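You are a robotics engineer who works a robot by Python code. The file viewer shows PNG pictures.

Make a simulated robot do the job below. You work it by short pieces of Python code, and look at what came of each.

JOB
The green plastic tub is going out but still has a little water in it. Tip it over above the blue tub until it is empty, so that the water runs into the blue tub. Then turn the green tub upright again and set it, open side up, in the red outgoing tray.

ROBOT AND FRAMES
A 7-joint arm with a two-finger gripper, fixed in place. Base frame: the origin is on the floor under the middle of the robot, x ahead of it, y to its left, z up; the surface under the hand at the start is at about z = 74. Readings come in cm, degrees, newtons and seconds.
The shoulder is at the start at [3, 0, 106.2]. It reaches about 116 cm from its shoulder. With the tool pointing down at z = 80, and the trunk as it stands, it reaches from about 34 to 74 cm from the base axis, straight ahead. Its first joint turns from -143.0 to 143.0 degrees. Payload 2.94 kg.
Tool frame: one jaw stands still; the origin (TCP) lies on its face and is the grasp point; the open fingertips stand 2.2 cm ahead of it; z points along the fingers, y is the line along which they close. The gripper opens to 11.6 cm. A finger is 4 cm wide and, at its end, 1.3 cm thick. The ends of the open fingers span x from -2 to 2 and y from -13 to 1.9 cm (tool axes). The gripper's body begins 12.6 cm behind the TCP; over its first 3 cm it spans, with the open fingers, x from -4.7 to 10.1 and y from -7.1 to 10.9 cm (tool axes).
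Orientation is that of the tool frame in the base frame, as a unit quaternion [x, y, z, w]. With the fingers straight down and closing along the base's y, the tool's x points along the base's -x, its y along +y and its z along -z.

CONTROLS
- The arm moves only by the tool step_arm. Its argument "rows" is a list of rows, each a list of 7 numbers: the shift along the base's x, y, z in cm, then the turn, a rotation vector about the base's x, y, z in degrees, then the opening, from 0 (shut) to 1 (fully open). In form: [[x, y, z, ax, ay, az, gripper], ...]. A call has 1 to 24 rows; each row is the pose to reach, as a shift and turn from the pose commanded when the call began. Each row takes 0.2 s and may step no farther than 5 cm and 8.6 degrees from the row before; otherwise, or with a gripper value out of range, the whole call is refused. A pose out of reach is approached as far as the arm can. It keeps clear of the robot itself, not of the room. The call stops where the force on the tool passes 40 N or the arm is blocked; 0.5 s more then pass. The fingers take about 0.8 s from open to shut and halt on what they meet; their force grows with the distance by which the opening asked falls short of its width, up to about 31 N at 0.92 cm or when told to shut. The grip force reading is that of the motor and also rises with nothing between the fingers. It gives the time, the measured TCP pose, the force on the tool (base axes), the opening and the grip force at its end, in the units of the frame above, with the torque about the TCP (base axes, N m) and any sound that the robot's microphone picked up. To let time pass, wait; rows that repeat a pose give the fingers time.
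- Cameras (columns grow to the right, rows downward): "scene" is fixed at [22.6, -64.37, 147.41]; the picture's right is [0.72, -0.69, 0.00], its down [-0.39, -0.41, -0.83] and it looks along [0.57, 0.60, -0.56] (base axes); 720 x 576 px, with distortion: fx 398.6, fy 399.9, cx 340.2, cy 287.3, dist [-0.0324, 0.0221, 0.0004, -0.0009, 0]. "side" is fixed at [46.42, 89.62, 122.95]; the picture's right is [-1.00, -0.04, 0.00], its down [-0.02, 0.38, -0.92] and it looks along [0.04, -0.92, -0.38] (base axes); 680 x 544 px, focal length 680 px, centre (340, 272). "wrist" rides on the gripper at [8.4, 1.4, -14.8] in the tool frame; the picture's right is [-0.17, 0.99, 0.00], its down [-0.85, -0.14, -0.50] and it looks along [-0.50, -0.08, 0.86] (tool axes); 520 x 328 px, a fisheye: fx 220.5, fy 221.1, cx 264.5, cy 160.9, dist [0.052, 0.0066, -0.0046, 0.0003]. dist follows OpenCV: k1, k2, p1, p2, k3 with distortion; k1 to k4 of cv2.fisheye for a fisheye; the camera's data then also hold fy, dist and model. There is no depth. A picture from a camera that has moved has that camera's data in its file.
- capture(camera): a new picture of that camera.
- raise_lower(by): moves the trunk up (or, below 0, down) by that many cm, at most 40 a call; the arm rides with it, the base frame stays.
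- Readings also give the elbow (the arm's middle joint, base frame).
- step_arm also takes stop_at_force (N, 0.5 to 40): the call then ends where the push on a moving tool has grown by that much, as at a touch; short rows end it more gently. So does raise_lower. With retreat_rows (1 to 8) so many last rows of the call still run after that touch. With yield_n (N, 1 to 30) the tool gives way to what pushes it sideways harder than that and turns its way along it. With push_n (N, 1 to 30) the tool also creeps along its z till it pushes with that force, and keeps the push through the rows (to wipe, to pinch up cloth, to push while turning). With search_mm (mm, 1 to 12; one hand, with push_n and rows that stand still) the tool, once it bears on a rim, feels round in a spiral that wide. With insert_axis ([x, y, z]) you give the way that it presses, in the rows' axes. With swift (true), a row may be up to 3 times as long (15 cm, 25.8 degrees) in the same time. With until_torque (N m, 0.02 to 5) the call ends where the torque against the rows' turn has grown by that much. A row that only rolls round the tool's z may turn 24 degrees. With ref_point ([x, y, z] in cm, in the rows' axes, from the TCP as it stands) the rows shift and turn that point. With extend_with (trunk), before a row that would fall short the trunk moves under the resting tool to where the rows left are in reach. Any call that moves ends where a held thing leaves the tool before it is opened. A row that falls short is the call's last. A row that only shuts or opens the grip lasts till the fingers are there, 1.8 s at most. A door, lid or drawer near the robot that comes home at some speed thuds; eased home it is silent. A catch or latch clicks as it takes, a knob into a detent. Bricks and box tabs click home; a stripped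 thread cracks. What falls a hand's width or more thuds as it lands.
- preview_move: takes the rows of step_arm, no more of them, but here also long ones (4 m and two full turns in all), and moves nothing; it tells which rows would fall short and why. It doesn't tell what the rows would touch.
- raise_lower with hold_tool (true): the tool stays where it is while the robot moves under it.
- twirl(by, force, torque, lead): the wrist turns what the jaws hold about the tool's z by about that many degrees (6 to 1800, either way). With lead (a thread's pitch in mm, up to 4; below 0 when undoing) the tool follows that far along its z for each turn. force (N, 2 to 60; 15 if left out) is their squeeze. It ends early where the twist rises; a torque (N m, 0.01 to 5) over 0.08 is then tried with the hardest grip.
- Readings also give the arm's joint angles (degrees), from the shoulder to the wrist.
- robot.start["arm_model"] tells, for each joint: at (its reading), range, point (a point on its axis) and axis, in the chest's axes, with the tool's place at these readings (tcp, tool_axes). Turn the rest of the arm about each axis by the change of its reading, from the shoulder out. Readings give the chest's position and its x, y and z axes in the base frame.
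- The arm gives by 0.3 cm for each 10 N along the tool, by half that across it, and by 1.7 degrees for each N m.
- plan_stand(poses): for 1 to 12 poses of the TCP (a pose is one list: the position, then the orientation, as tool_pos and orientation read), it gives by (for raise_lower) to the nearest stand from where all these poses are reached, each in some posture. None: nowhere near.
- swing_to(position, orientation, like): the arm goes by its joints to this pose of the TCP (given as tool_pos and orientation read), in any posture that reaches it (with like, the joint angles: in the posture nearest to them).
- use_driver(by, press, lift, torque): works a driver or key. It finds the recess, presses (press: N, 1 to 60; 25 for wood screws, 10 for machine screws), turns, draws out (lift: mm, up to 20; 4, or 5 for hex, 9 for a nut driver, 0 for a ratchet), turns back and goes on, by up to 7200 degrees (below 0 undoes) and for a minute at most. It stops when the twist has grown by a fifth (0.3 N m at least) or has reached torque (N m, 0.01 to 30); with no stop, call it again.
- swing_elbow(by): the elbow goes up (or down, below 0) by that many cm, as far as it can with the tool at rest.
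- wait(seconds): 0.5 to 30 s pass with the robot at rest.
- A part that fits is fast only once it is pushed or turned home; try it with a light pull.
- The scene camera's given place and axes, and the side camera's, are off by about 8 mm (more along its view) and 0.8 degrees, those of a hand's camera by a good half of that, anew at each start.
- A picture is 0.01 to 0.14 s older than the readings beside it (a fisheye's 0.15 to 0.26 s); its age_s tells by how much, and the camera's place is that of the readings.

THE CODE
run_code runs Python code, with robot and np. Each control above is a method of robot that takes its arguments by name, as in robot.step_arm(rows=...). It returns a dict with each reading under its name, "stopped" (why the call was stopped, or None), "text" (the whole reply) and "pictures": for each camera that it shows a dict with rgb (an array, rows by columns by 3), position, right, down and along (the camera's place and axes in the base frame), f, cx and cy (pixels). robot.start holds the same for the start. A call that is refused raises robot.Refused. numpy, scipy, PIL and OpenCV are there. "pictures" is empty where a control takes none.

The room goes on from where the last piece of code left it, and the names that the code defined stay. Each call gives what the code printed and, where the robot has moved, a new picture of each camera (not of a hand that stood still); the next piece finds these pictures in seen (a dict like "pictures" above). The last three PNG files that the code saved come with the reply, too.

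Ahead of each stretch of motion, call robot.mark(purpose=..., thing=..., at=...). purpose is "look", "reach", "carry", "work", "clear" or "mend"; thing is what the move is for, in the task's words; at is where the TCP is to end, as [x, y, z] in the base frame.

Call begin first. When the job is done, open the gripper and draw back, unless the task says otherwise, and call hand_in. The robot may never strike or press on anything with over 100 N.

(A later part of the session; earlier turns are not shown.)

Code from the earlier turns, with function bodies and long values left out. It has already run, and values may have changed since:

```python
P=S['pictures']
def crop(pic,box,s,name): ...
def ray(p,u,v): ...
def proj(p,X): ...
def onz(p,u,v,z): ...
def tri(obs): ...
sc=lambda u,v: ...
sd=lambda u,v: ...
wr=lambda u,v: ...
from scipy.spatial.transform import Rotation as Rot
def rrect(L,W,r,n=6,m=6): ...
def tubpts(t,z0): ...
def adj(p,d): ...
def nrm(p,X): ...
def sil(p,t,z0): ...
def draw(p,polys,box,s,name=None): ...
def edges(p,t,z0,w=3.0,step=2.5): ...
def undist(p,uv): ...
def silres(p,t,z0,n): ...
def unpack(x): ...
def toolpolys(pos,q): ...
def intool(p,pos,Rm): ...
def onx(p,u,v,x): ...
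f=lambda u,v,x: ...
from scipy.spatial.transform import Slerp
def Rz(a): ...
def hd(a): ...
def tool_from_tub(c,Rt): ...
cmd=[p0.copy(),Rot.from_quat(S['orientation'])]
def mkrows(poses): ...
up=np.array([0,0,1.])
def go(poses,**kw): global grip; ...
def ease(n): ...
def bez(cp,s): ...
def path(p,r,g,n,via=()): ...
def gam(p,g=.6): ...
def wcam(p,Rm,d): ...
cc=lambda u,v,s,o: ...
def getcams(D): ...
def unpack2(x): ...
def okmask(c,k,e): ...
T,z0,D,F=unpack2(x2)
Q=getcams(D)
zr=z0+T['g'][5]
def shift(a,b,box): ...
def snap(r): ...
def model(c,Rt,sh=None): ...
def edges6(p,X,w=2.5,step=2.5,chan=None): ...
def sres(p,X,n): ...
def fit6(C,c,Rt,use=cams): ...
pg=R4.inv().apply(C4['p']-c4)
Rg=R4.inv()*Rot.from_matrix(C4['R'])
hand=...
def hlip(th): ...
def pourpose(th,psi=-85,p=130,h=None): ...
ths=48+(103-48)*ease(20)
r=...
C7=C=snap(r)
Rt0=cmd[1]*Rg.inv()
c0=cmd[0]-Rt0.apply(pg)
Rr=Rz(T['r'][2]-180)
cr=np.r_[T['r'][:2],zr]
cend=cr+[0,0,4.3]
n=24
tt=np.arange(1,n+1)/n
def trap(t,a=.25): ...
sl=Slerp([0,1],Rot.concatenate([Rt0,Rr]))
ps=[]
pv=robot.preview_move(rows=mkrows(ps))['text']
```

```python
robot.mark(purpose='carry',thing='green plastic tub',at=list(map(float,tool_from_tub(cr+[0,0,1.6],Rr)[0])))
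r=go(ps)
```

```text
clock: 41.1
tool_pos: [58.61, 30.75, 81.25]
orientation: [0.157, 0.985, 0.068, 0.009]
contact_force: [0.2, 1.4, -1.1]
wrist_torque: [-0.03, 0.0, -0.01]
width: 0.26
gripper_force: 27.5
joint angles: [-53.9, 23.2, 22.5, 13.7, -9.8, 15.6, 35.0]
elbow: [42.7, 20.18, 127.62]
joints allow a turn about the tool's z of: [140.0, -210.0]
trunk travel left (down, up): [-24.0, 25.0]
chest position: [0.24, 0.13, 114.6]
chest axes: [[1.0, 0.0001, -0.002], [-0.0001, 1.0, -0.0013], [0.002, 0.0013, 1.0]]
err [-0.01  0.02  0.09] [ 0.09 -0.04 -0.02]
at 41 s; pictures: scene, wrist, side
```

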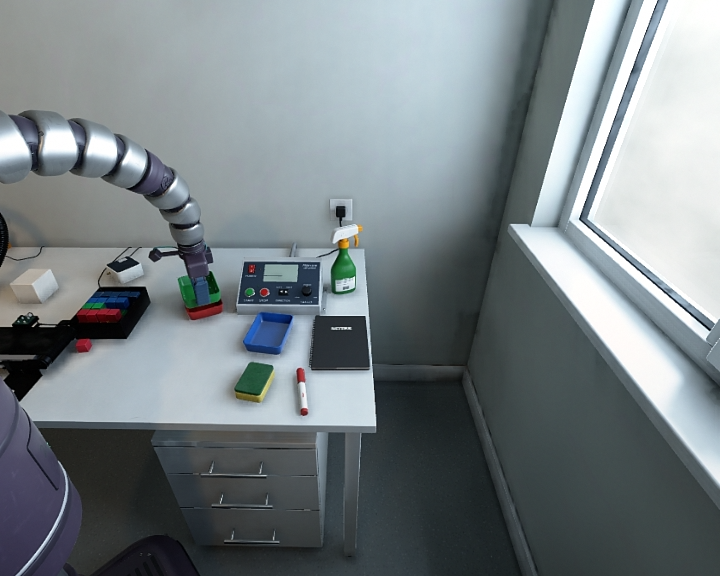

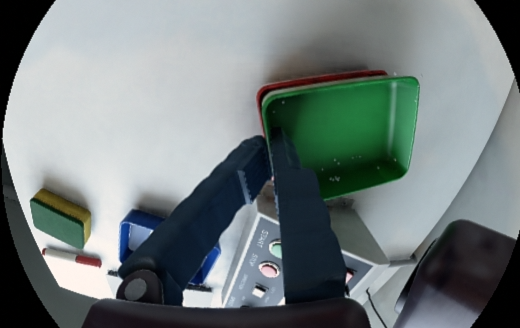

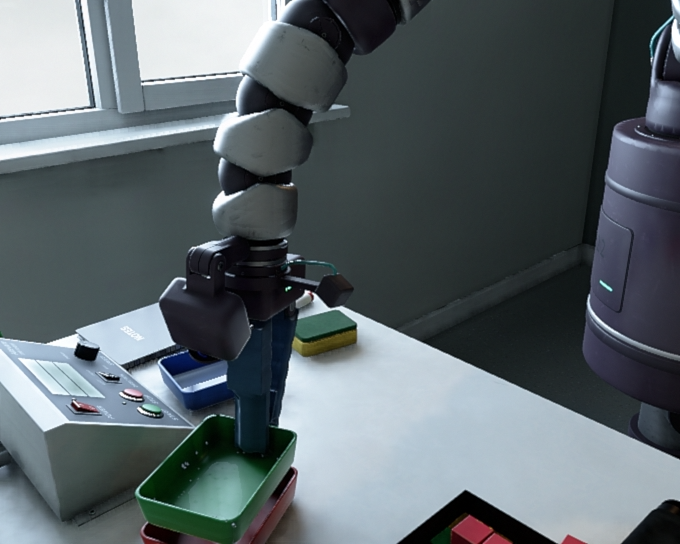

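```python
C8=C=snap(r)
Rt=Rot.from_matrix(C['R'])*Rg.inv();c=C['p']-Rt.apply(pg);print('predicted',c,Rt.as_euler('ZYX',degrees=True))
c8,R8=fit6(C,c,Rt)
pl=[*model(c8,R8),*model(cr,Rr)]
draw(gam(C['scene'],.8),pl,(165,255,240,330),14,'a.png');draw(gam(C['side'],.7),pl,(110,390,320,544),7,'b.png')
draw(gam(C['wrist'],.8),pl,(235,45,435,215),7,'c.png');
```

```text
predicted [60.63 36.99 81.59] [-108.34    0.1     0.01]
fit [60.51 37.1  81.77] [-107.55    0.67   -0.72] {'scene': 35, 'side': 67, 'wrist': 84} 77.41398223511237
at 41 s; pictures: a.png, b.png, c.png
```

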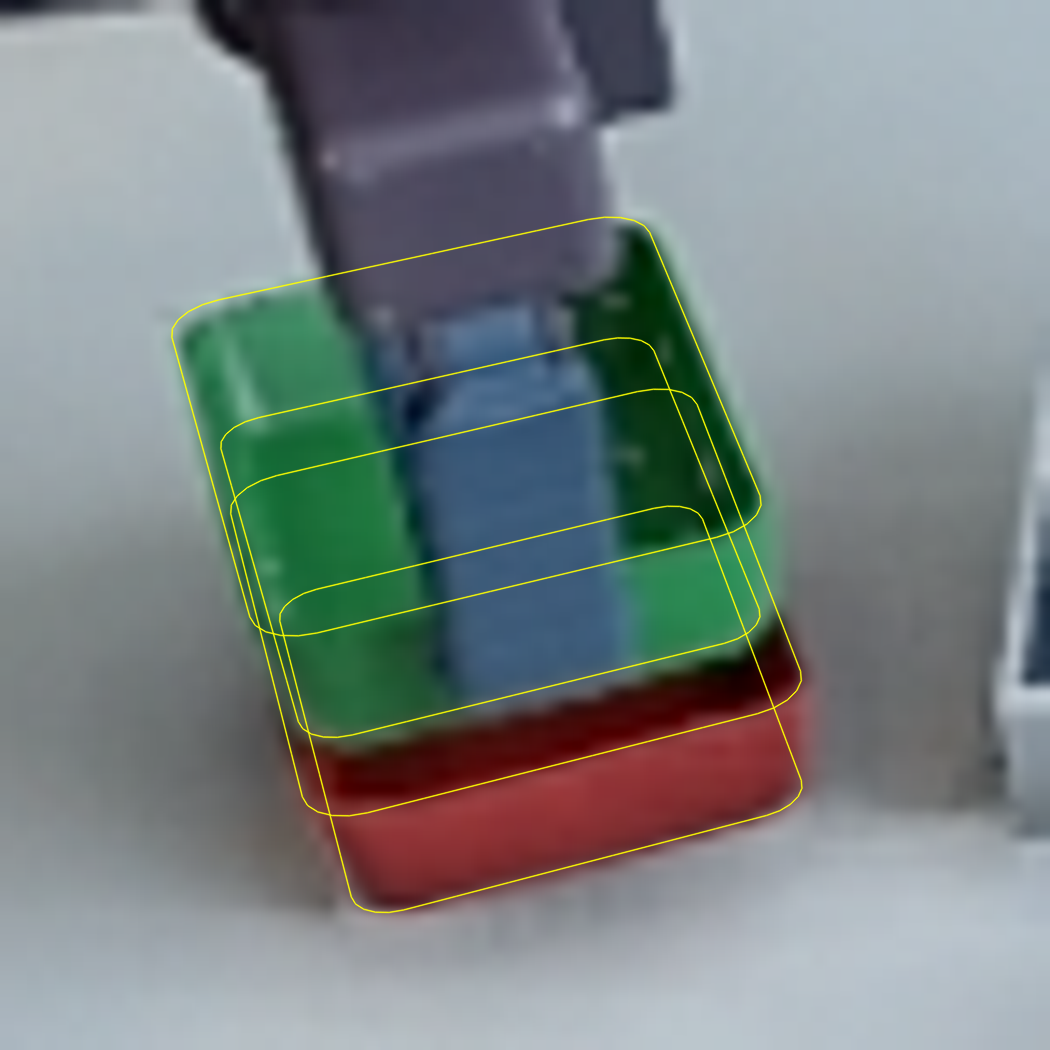

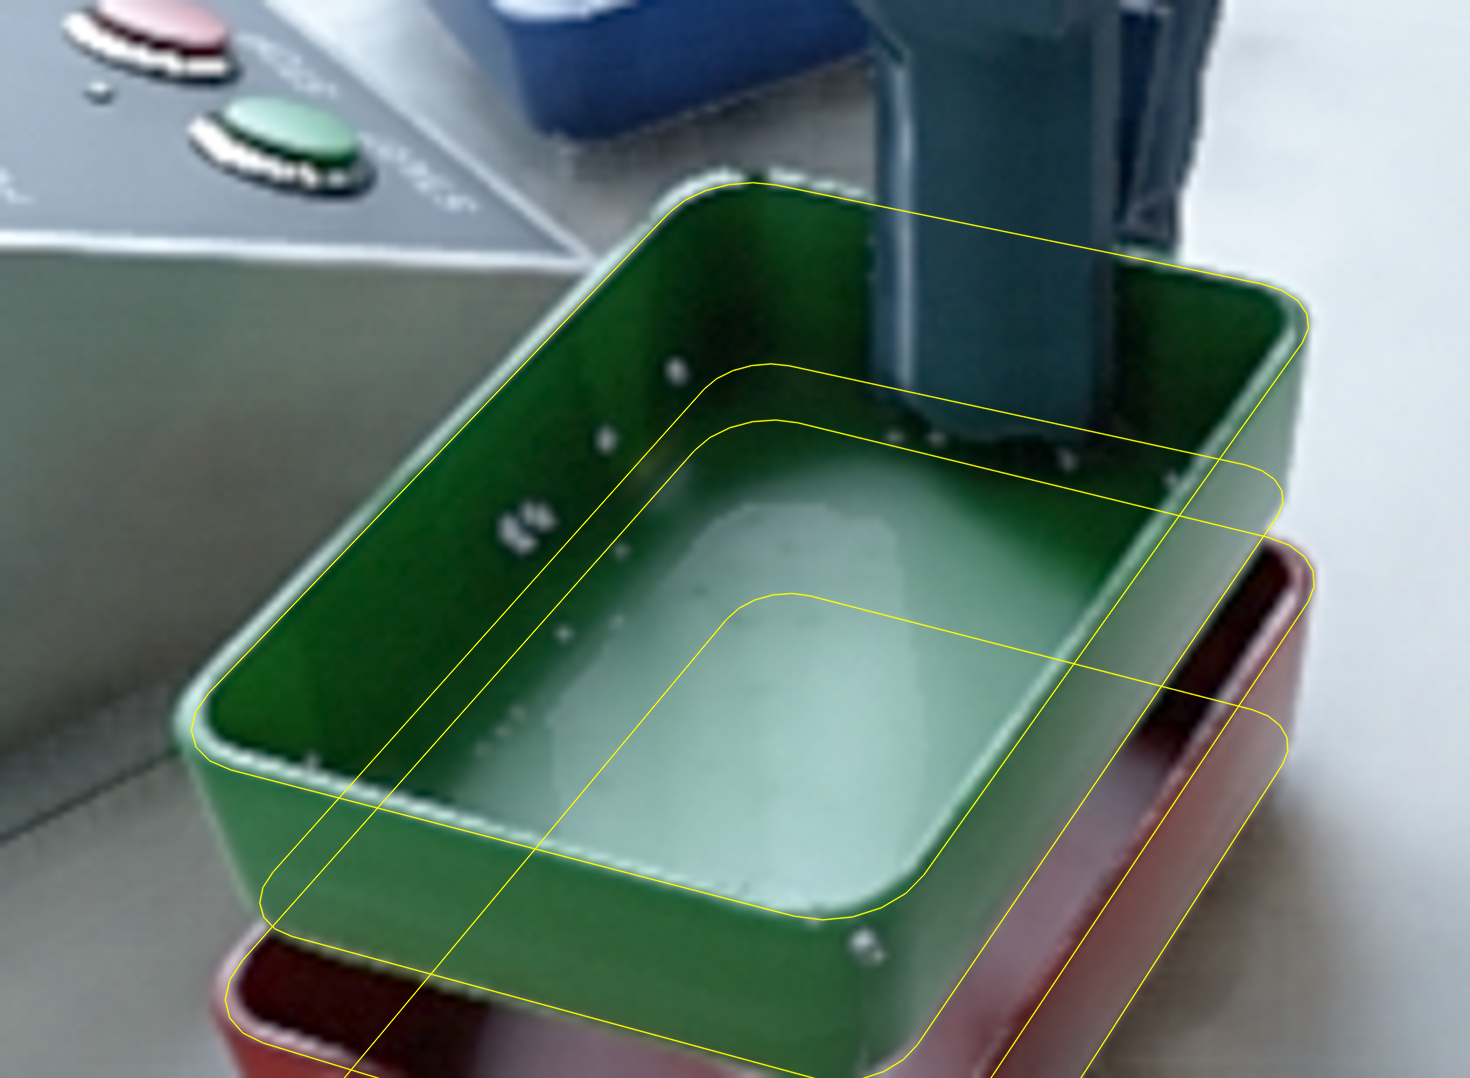

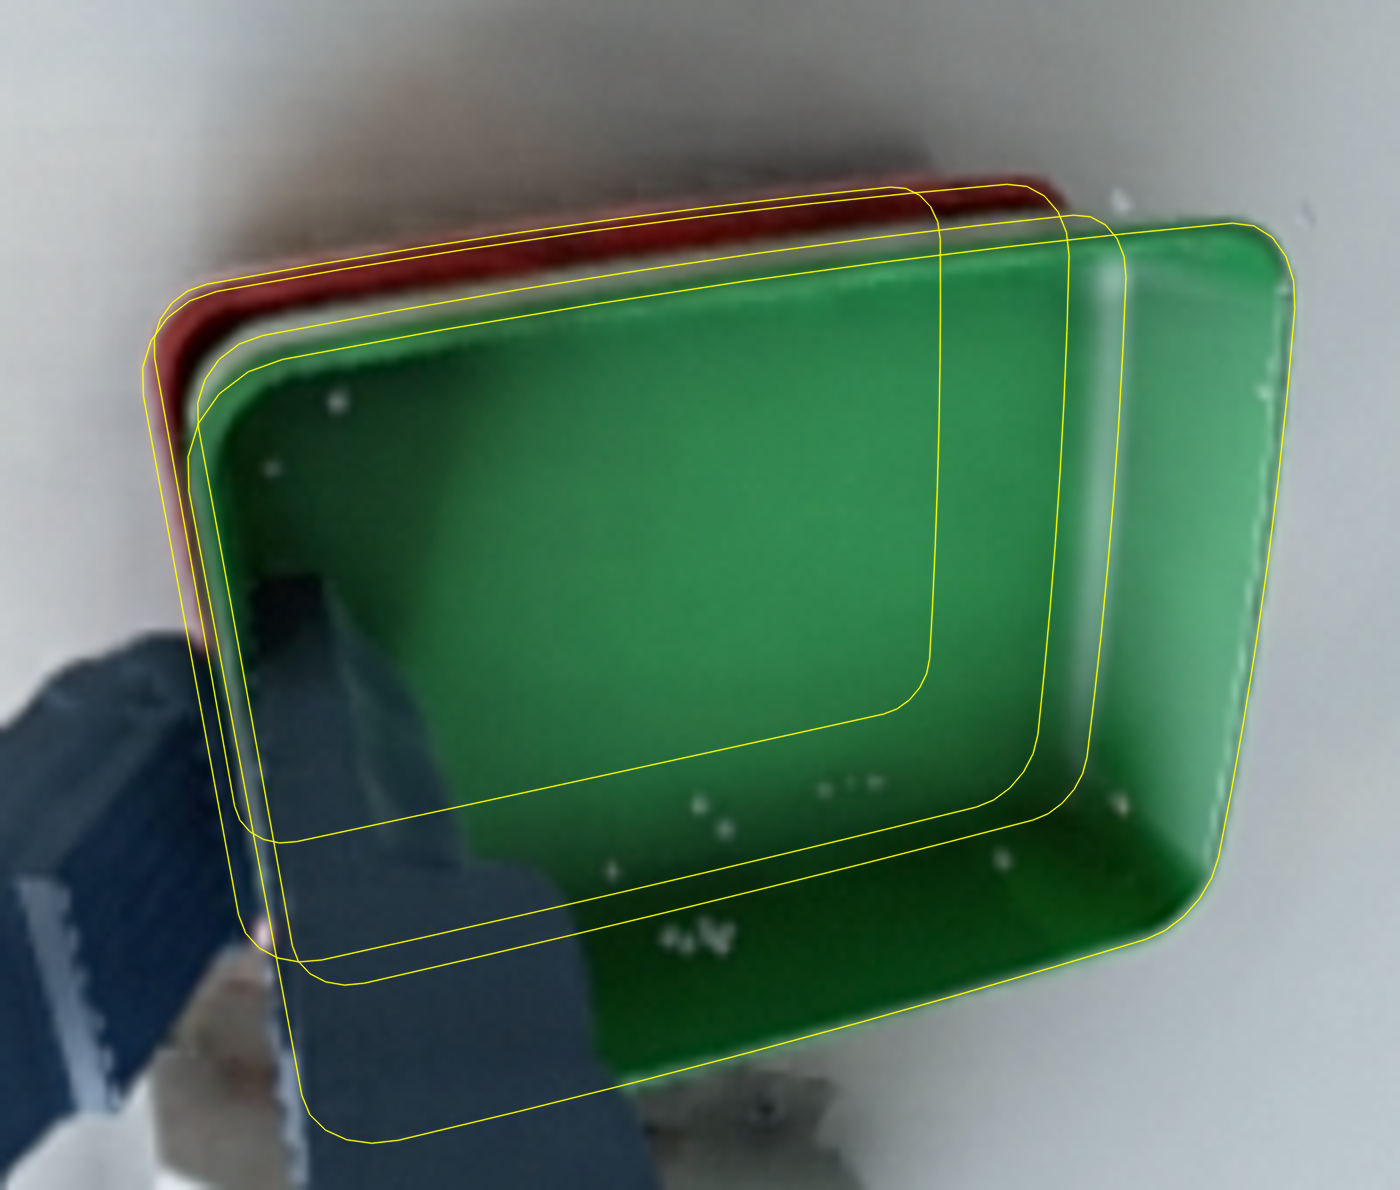

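```python
st=cmd[0].copy();dz=np.cumsum([.2,.35,.4,.4,.3,.25,.2,.15,.15,.12,.12,.12,.12,.1,.1,.1]);print(dz[-1])
off=np.array([0.0,-0.07,0])
ps=[(st+off*min(1,d/1.0)-[0,0,d],cmd[1],0) for d in dz]
robot.mark(purpose='carry',thing='green plastic tub',at=list(map(float,ps[-1][0])))
r=go(ps,stop_at_force=2.5)
```

```text
3.1800000000000006
clock: 43.2
tool_pos: [58.61, 30.63, 79.43]
orientation: [0.157, 0.985, 0.068, 0.009]
contact_force: [-0.3, 1.1, -0.2]
wrist_torque: [-0.06, -0.06, -0.01]
width: 0.26
gripper_force: 27.6
joint angles: [-53.6, 24.2, 22.1, 13.5, -7.2, 15.1, 33.5]
elbow: [42.8, 20.32, 125.85]
joints allow a turn about the tool's z of: [150.0, -210.0]
trunk travel left (down, up): [-24.0, 25.0]
chest position: [0.24, 0.14, 114.6]
chest axes: [[1.0, 0.0, -0.002], [0.0, 1.0, -0.0014], [0.002, 0.0014, 1.0]]
stopped in row 8: the force on the tool changed by as much as was asked; the commanded pose now lies on the row's line, as far along as the tool got
err [-0.01 -0.03  1.45] [ 0.09 -0.04 -0.02]
at 43 s; pictures: scene, wrist, side
```

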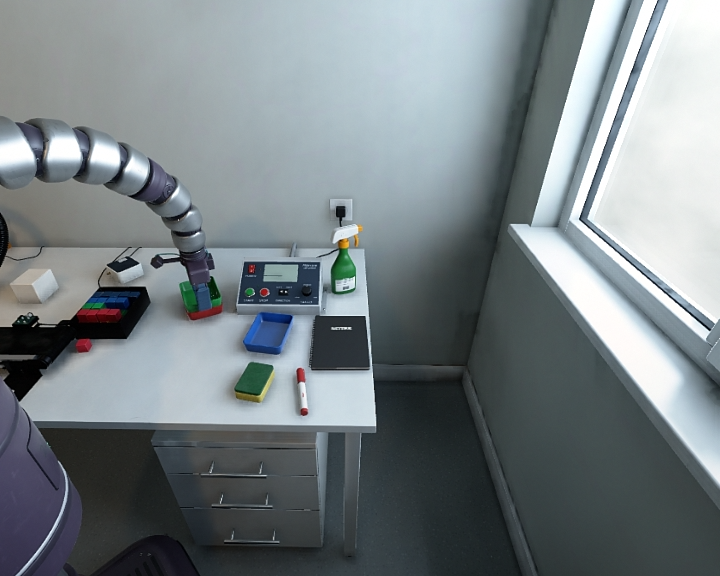

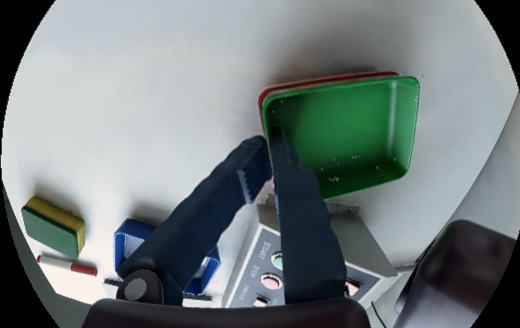

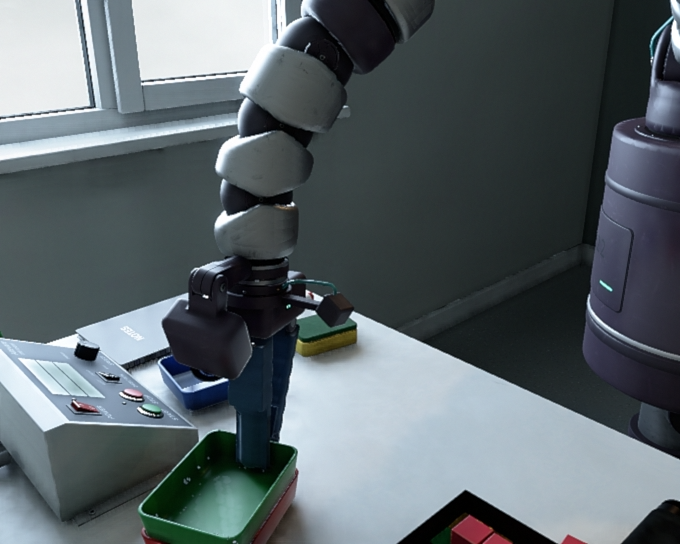

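```python
C9=C=snap(r)
Rt=Rot.from_matrix(C['R'])*Rg.inv();c=C['p']-Rt.apply(pg);print('predicted',c,c[2]-zr,Rt.as_euler('ZYX',degrees=True))
pl=[]
draw(gam(C['scene'],.8),pl,(165,255,240,330),12,'a.png');draw(gam(C['side'],.7),pl,(110,390,320,544),6,'b.png')
draw(gam(C['wrist'],.8),pl,(235,45,435,215),7,'c.png');
```

```text
predicted [60.63 36.87 79.77] 2.5780063104064936 [-108.34    0.1     0.01]
at 43 s; pictures: a.png, b.png, c.png
```

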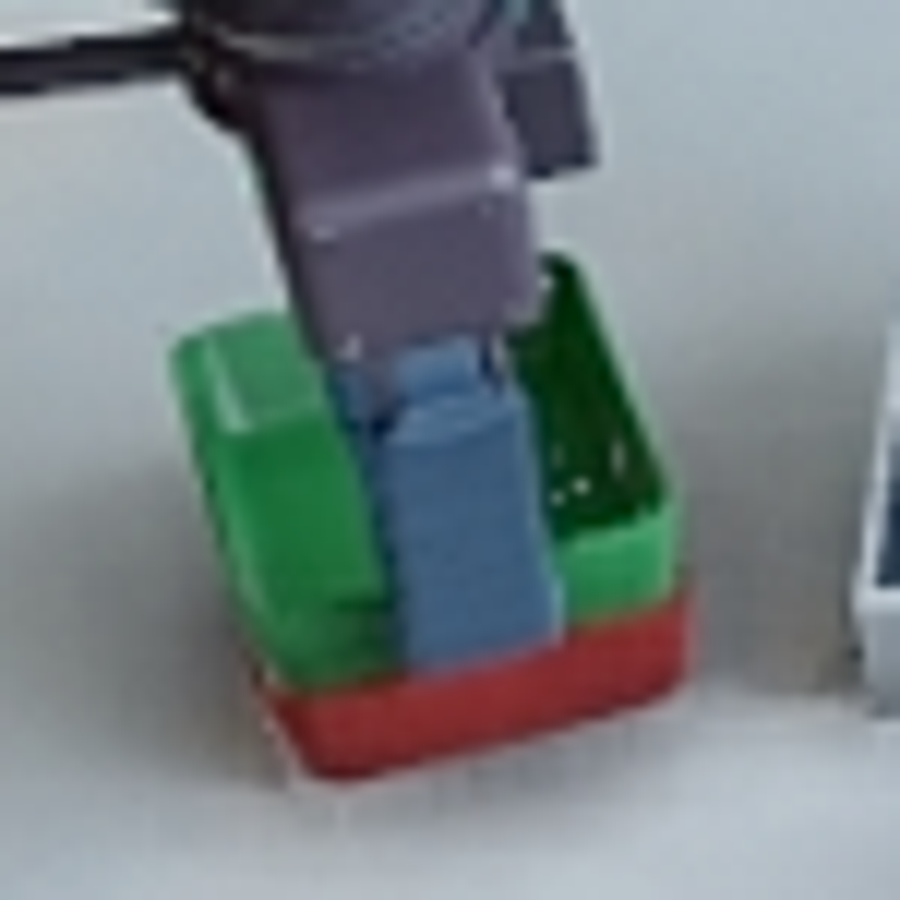

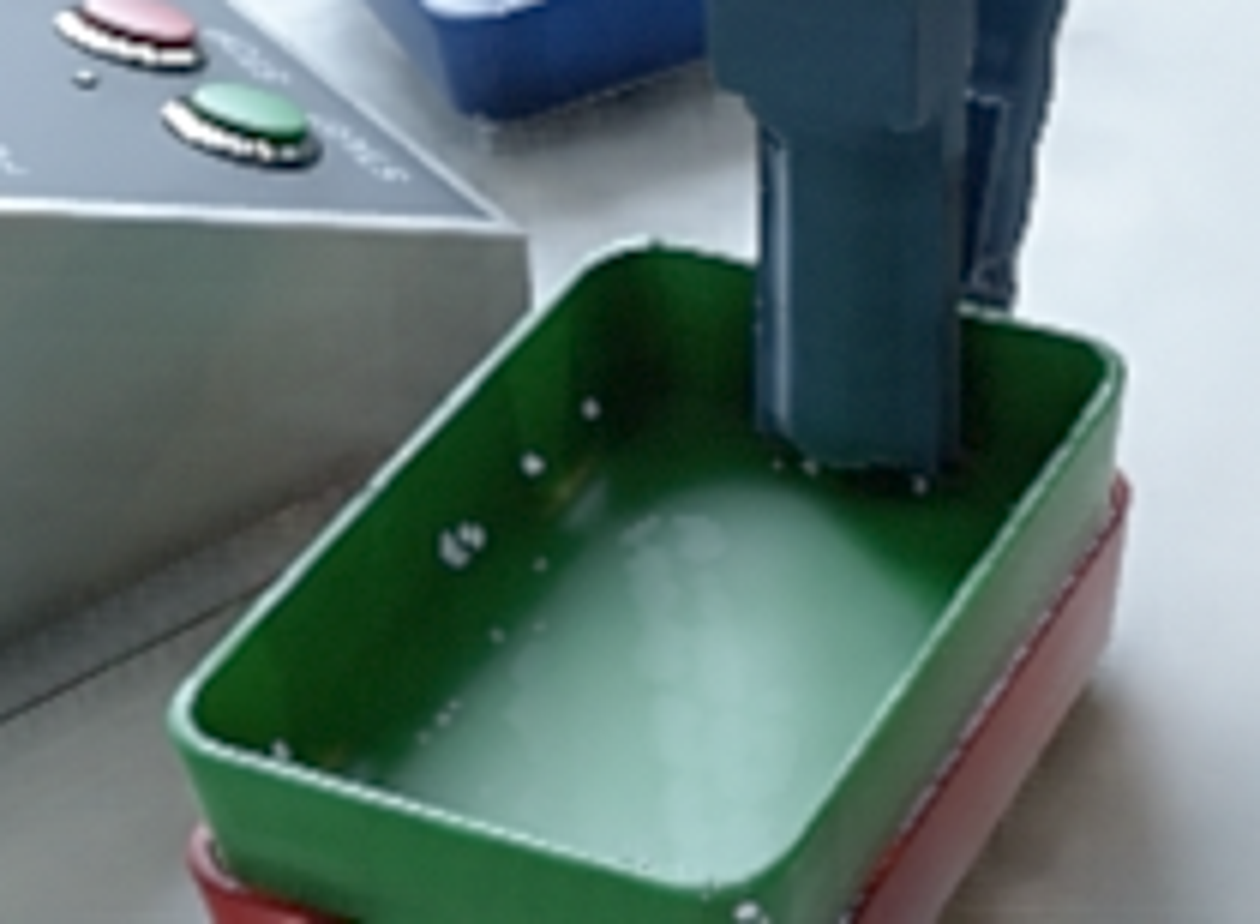

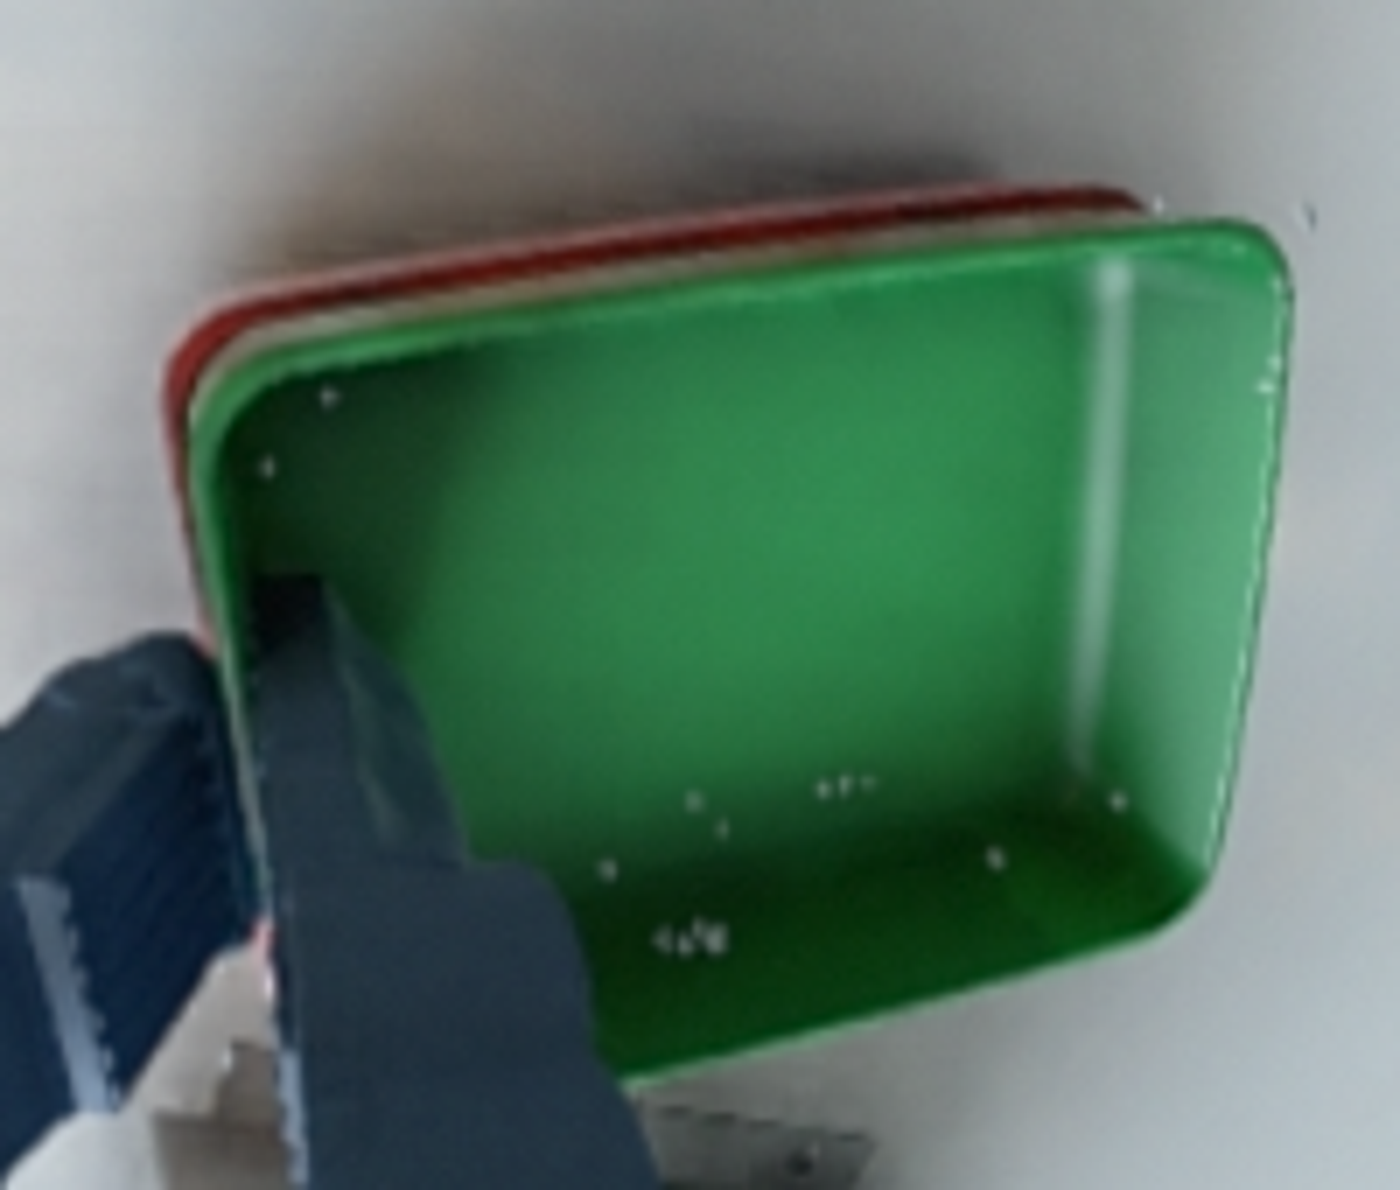

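```python
print('red shift scene',shift(P['scene']['rgb'],C9['scene']['rgb'],(186,313,206,324)))
print('green in hand',shift(C8['wrist']['rgb'],C9['wrist']['rgb'],(385,90,425,185)))
sh=[13.98,10.45,3.08,.44,1.2]
pl=[model(c,Rt,sh)[0],model(cr,Rr,sh)[0]]
a=draw(gam(C9['side'],.7),pl,(125,420,310,544),8,'b.png')
b=draw(gam(Q['side'],.7),pl[1:],(125,420,310,544),8,'a.png')
draw(gam(C9['wrist'],.8),pl,(245,60,430,205),8,'c.png');
```

```text
red shift scene [0.14 0.01]
green in hand [-0.01  0.26]
at 43 s; pictures: b.png, a.png, c.png
```

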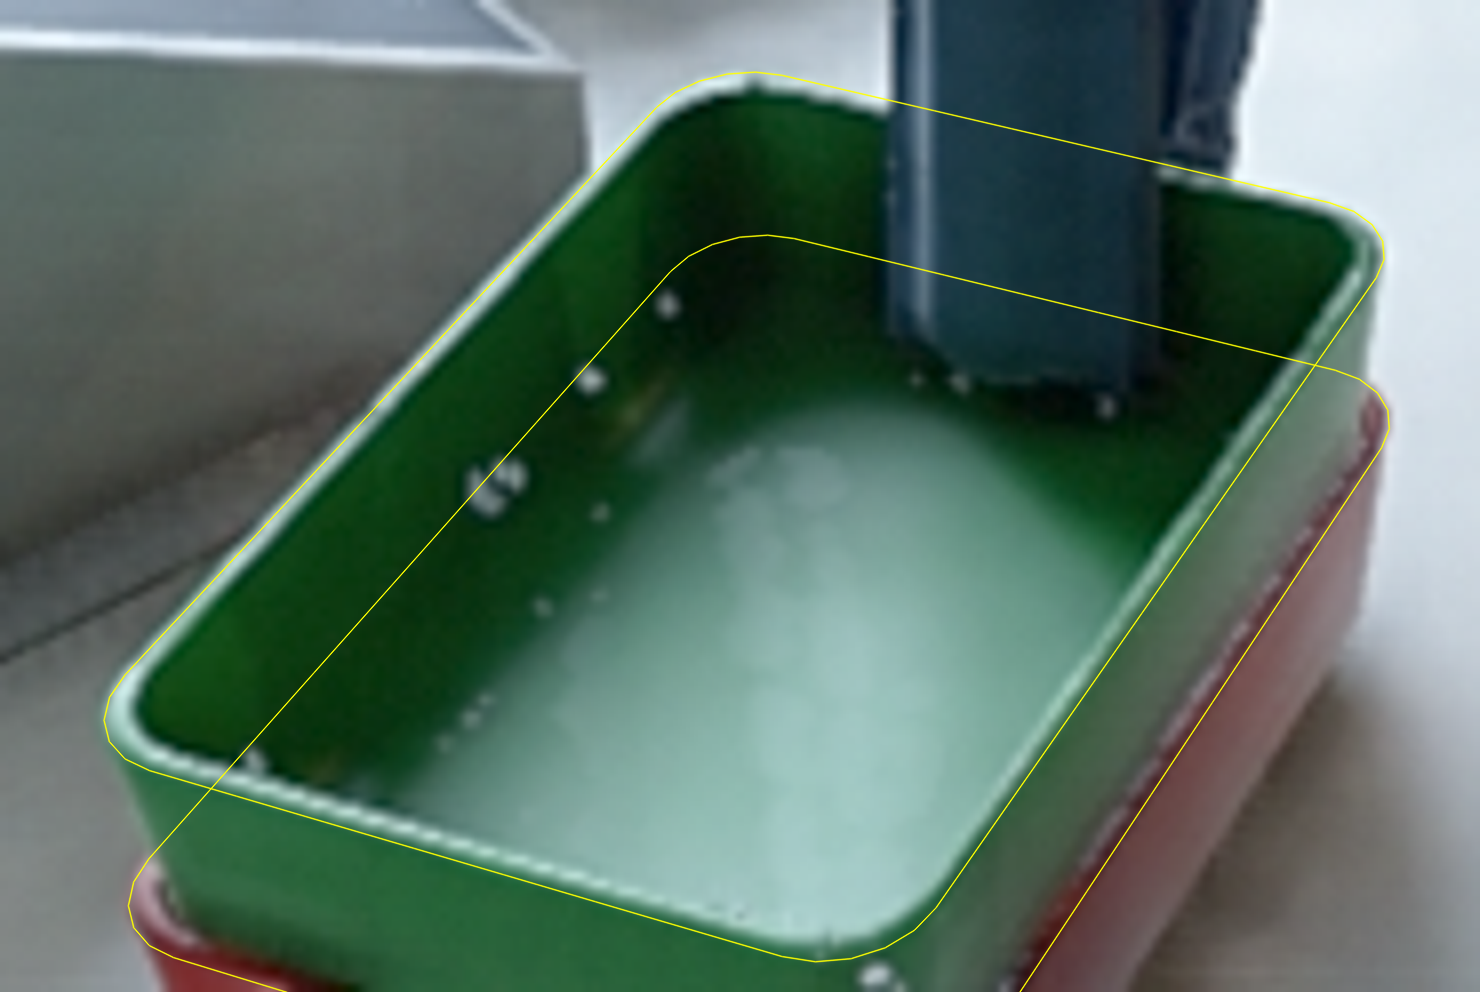

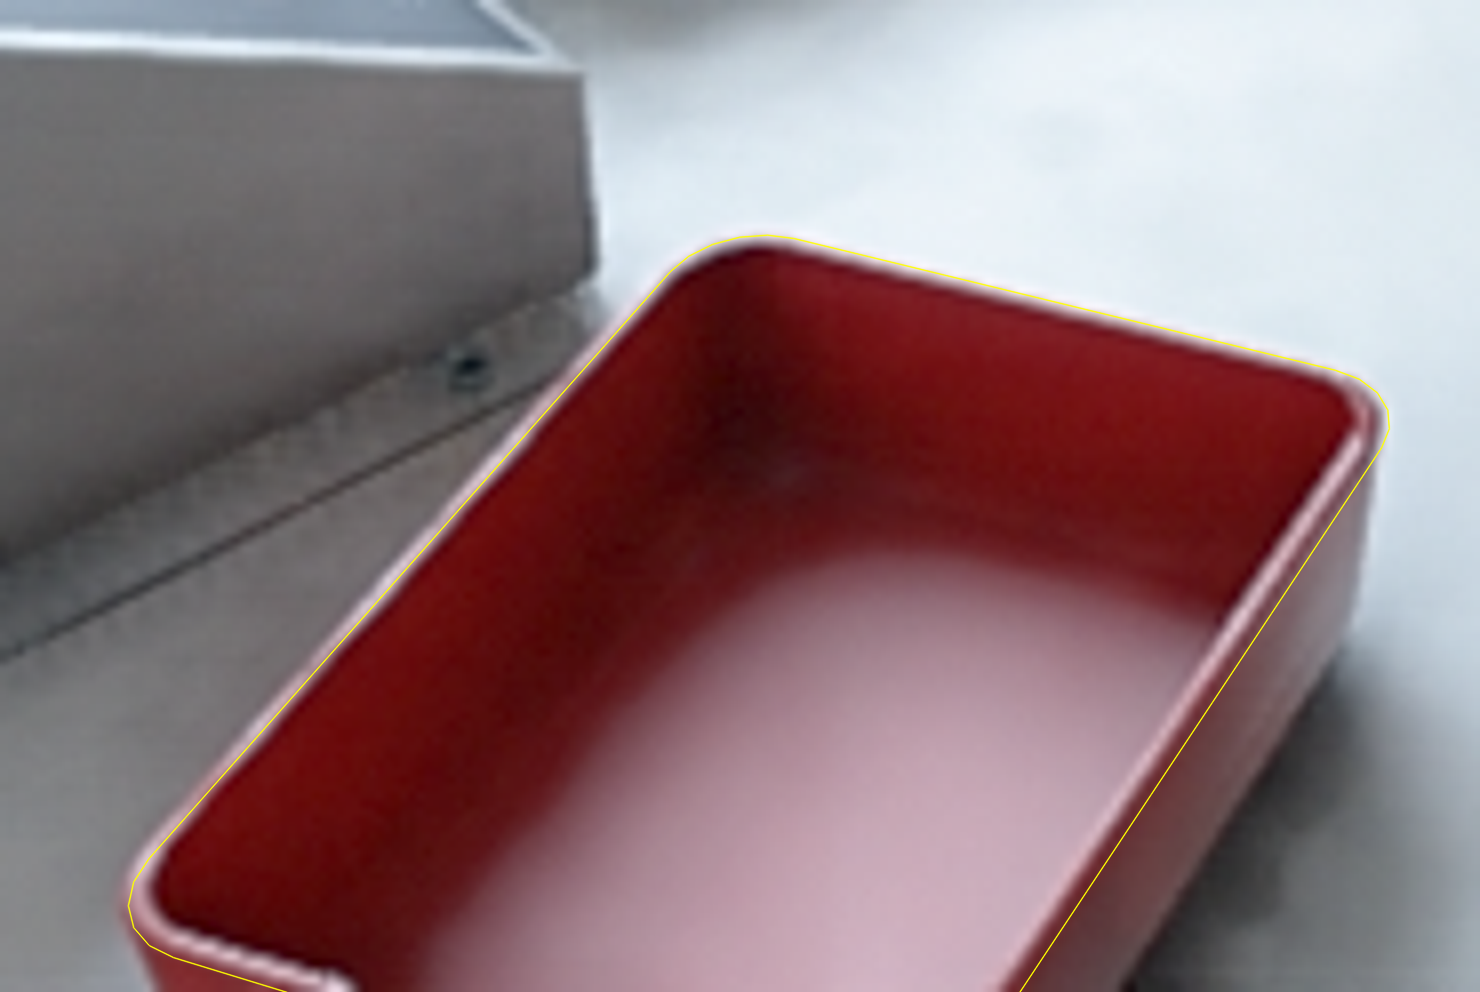

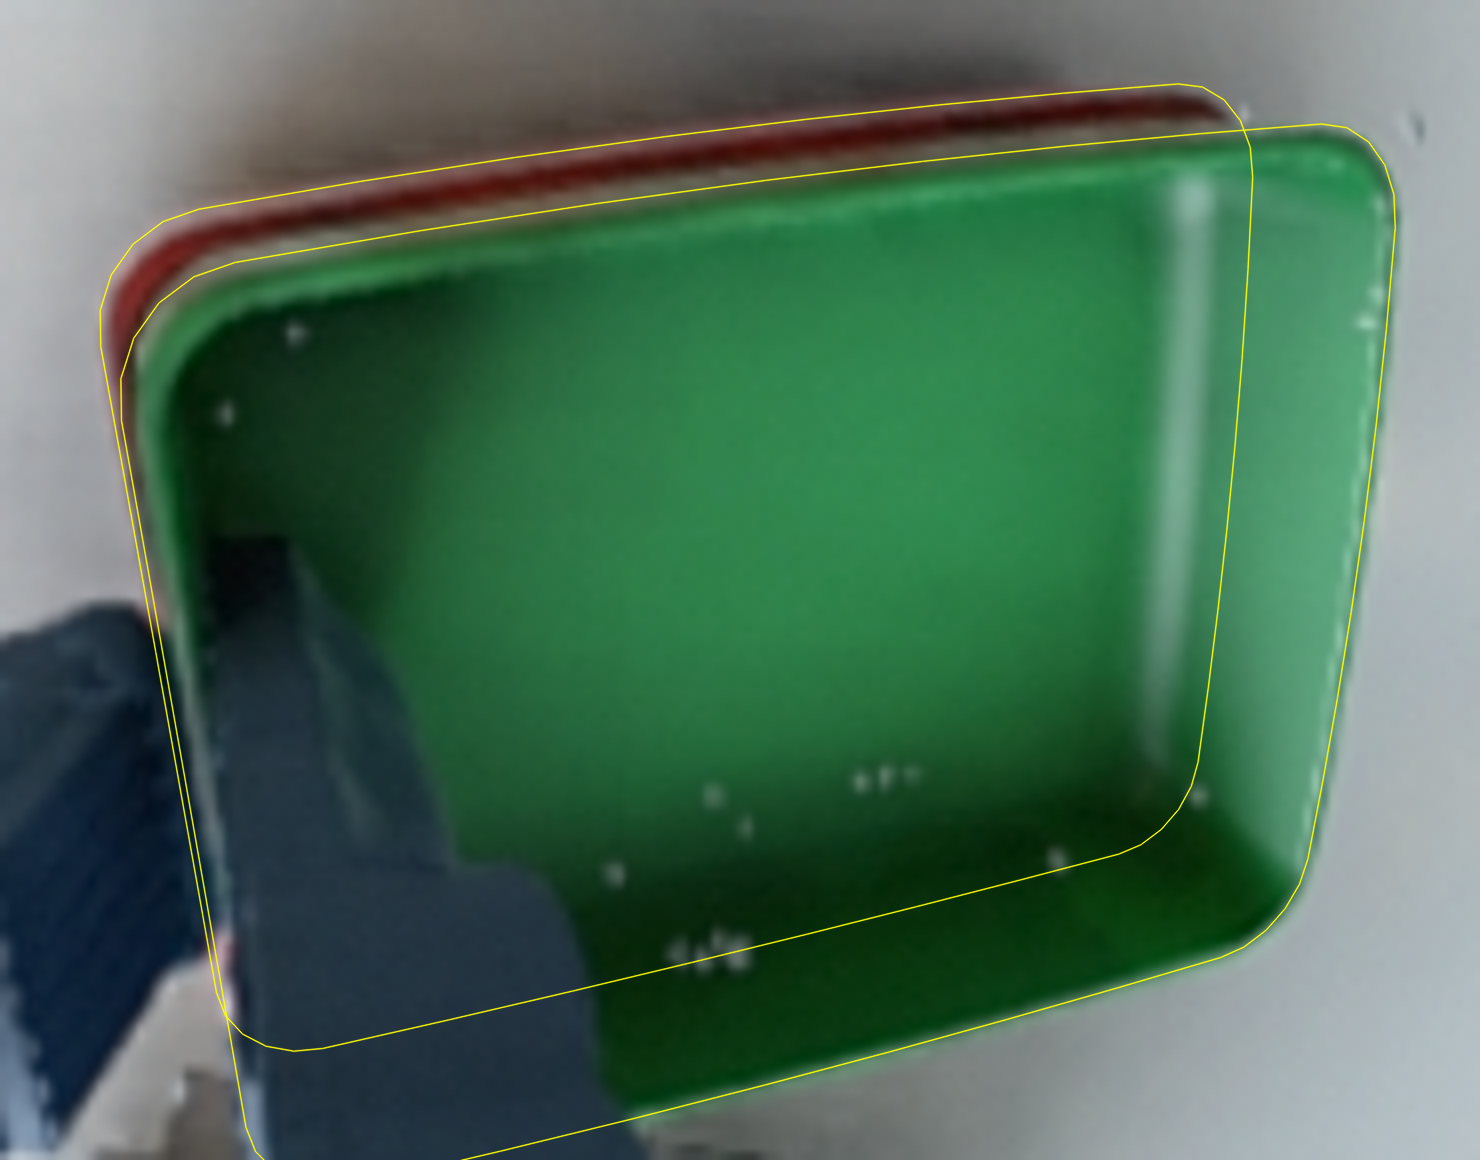

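```python
st=cmd[0].copy()
ps=[(st-[0,0,d],cmd[1],0) for d in np.arange(1,12)*0.09]
robot.mark(purpose='carry',thing='green plastic tub',at=list(map(float,ps[-1][0])))
r=go(ps,stop_at_force=6)
```

```text
clock: 44.7
tool_pos: [58.63, 30.63, 79.42]
orientation: [0.157, 0.985, 0.068, 0.009]
contact_force: [0.4, -0.7, 1.2]
wrist_torque: [-0.05, -0.04, -0.01]
width: 0.26
gripper_force: 27.8
joint angles: [-53.5, 24.2, 22.0, 13.5, -7.1, 15.0, 33.5]
elbow: [42.8, 20.32, 125.85]
joints allow a turn about the tool's z of: [150.0, -210.0]
trunk travel left (down, up): [-24.0, 25.0]
chest position: [0.24, 0.13, 114.6]
chest axes: [[1.0, 0.0, -0.002], [-0.0001, 1.0, -0.0013], [0.002, 0.0013, 1.0]]
stopped in row 5: the force on the tool changed by as much as was asked; the commanded pose now lies on the row's line, as far along as the tool got
err [0.02 0.   0.98] [0. 0. 0.]
at 45 s; pictures: scene, wrist, side
```

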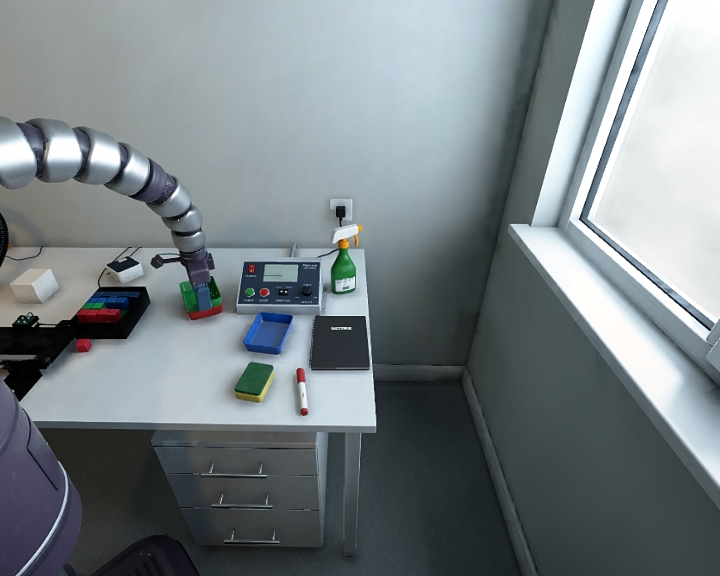

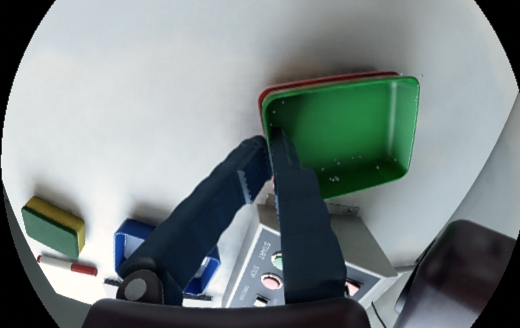

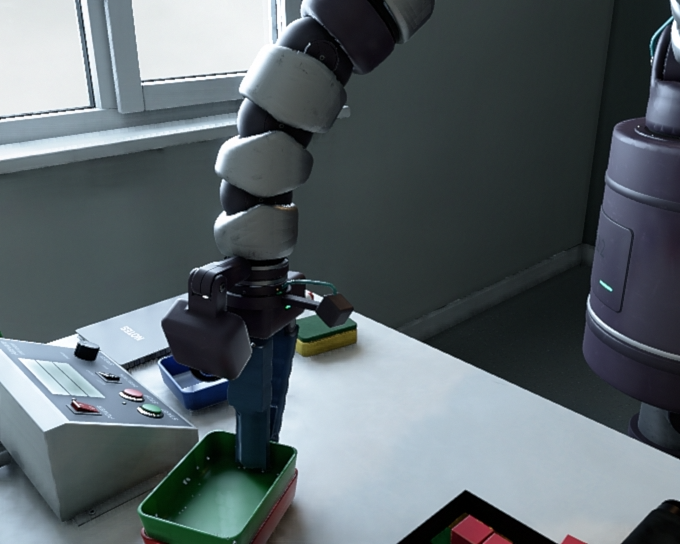

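```python
C10=snap(r)
away=cmd[0]+cmd[1].apply([0,0.8,-13])
robot.mark(purpose='clear',thing='green plastic tub',at=list(map(float,away)))
r=go([(cmd[0],cmd[1],0.12),(cmd[0]+cmd[1].apply([0,0.25,0]),cmd[1],0.2),(cmd[0]+cmd[1].apply([0,0.6,-0.4]),cmd[1],0.28)])
```

```text
clock: 46.0
tool_pos: [58.89, 31.11, 79.87]
orientation: [0.158, 0.985, 0.067, 0.009]
contact_force: [-0.8, 0.4, 0.4]
wrist_torque: [-0.02, -0.04, 0.0]
width: 3.23
gripper_force: 0.0
joint angles: [-53.6, 24.3, 21.6, 13.2, -6.7, 15.5, 33.9]
elbow: [42.94, 21.01, 126.24]
joints allow a turn about the tool's z of: [150.0, -210.0]
trunk travel left (down, up): [-24.0, 25.0]
chest position: [0.24, 0.14, 114.6]
chest axes: [[1.0, 0.0, -0.002], [0.0, 1.0, -0.0014], [0.002, 0.0014, 1.0]]
err [ 0.09 -0.03 -0.03] [-0.11  0.03 -0.11]
at 46 s; pictures: scene, wrist, side
```

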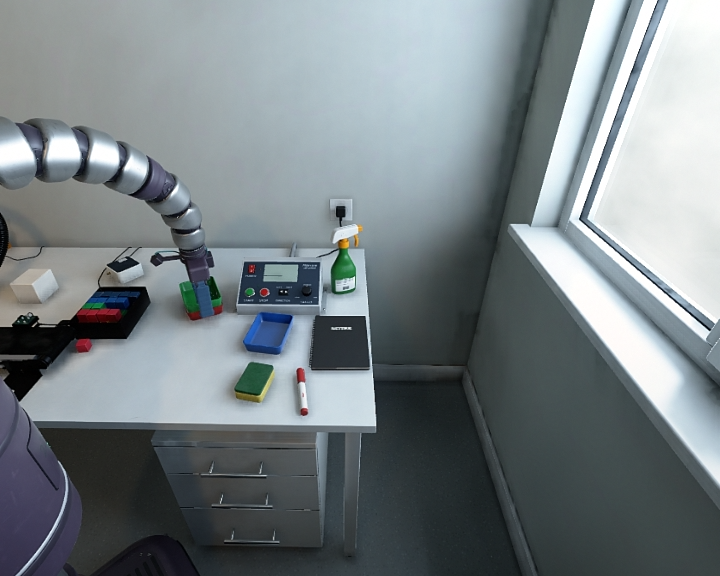

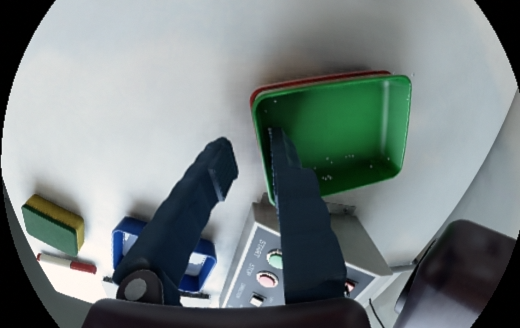

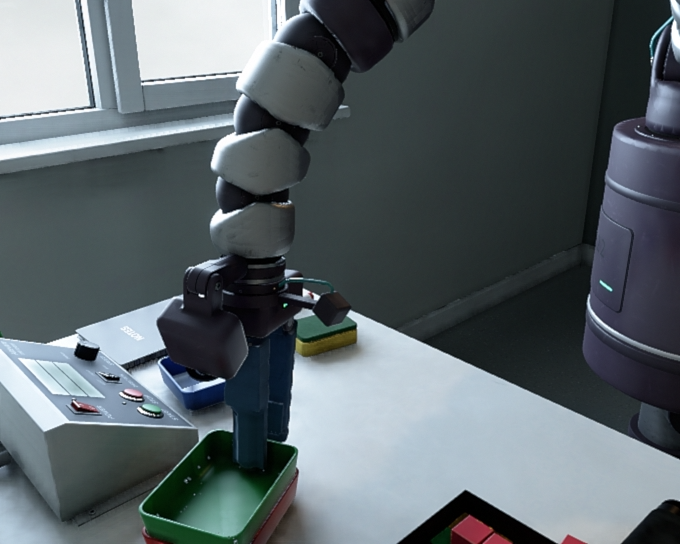

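```python
C11=C=snap(r)
print('green shift side',shift(C10['side']['rgb'],C['side']['rgb'],(132,470,200,530)))
draw(gam(C['scene'],.8),[],(165,255,240,330),12,'a.png');draw(gam(C['side'],.7),pl,(125,420,310,544),8,'b.png')
draw(gam(C['wrist'],.8),pl,(235,60,430,205),8,'c.png');
```

```text
green shift side [ 1.14 -0.86]
at 46 s; pictures: a.png, b.png, c.png
```

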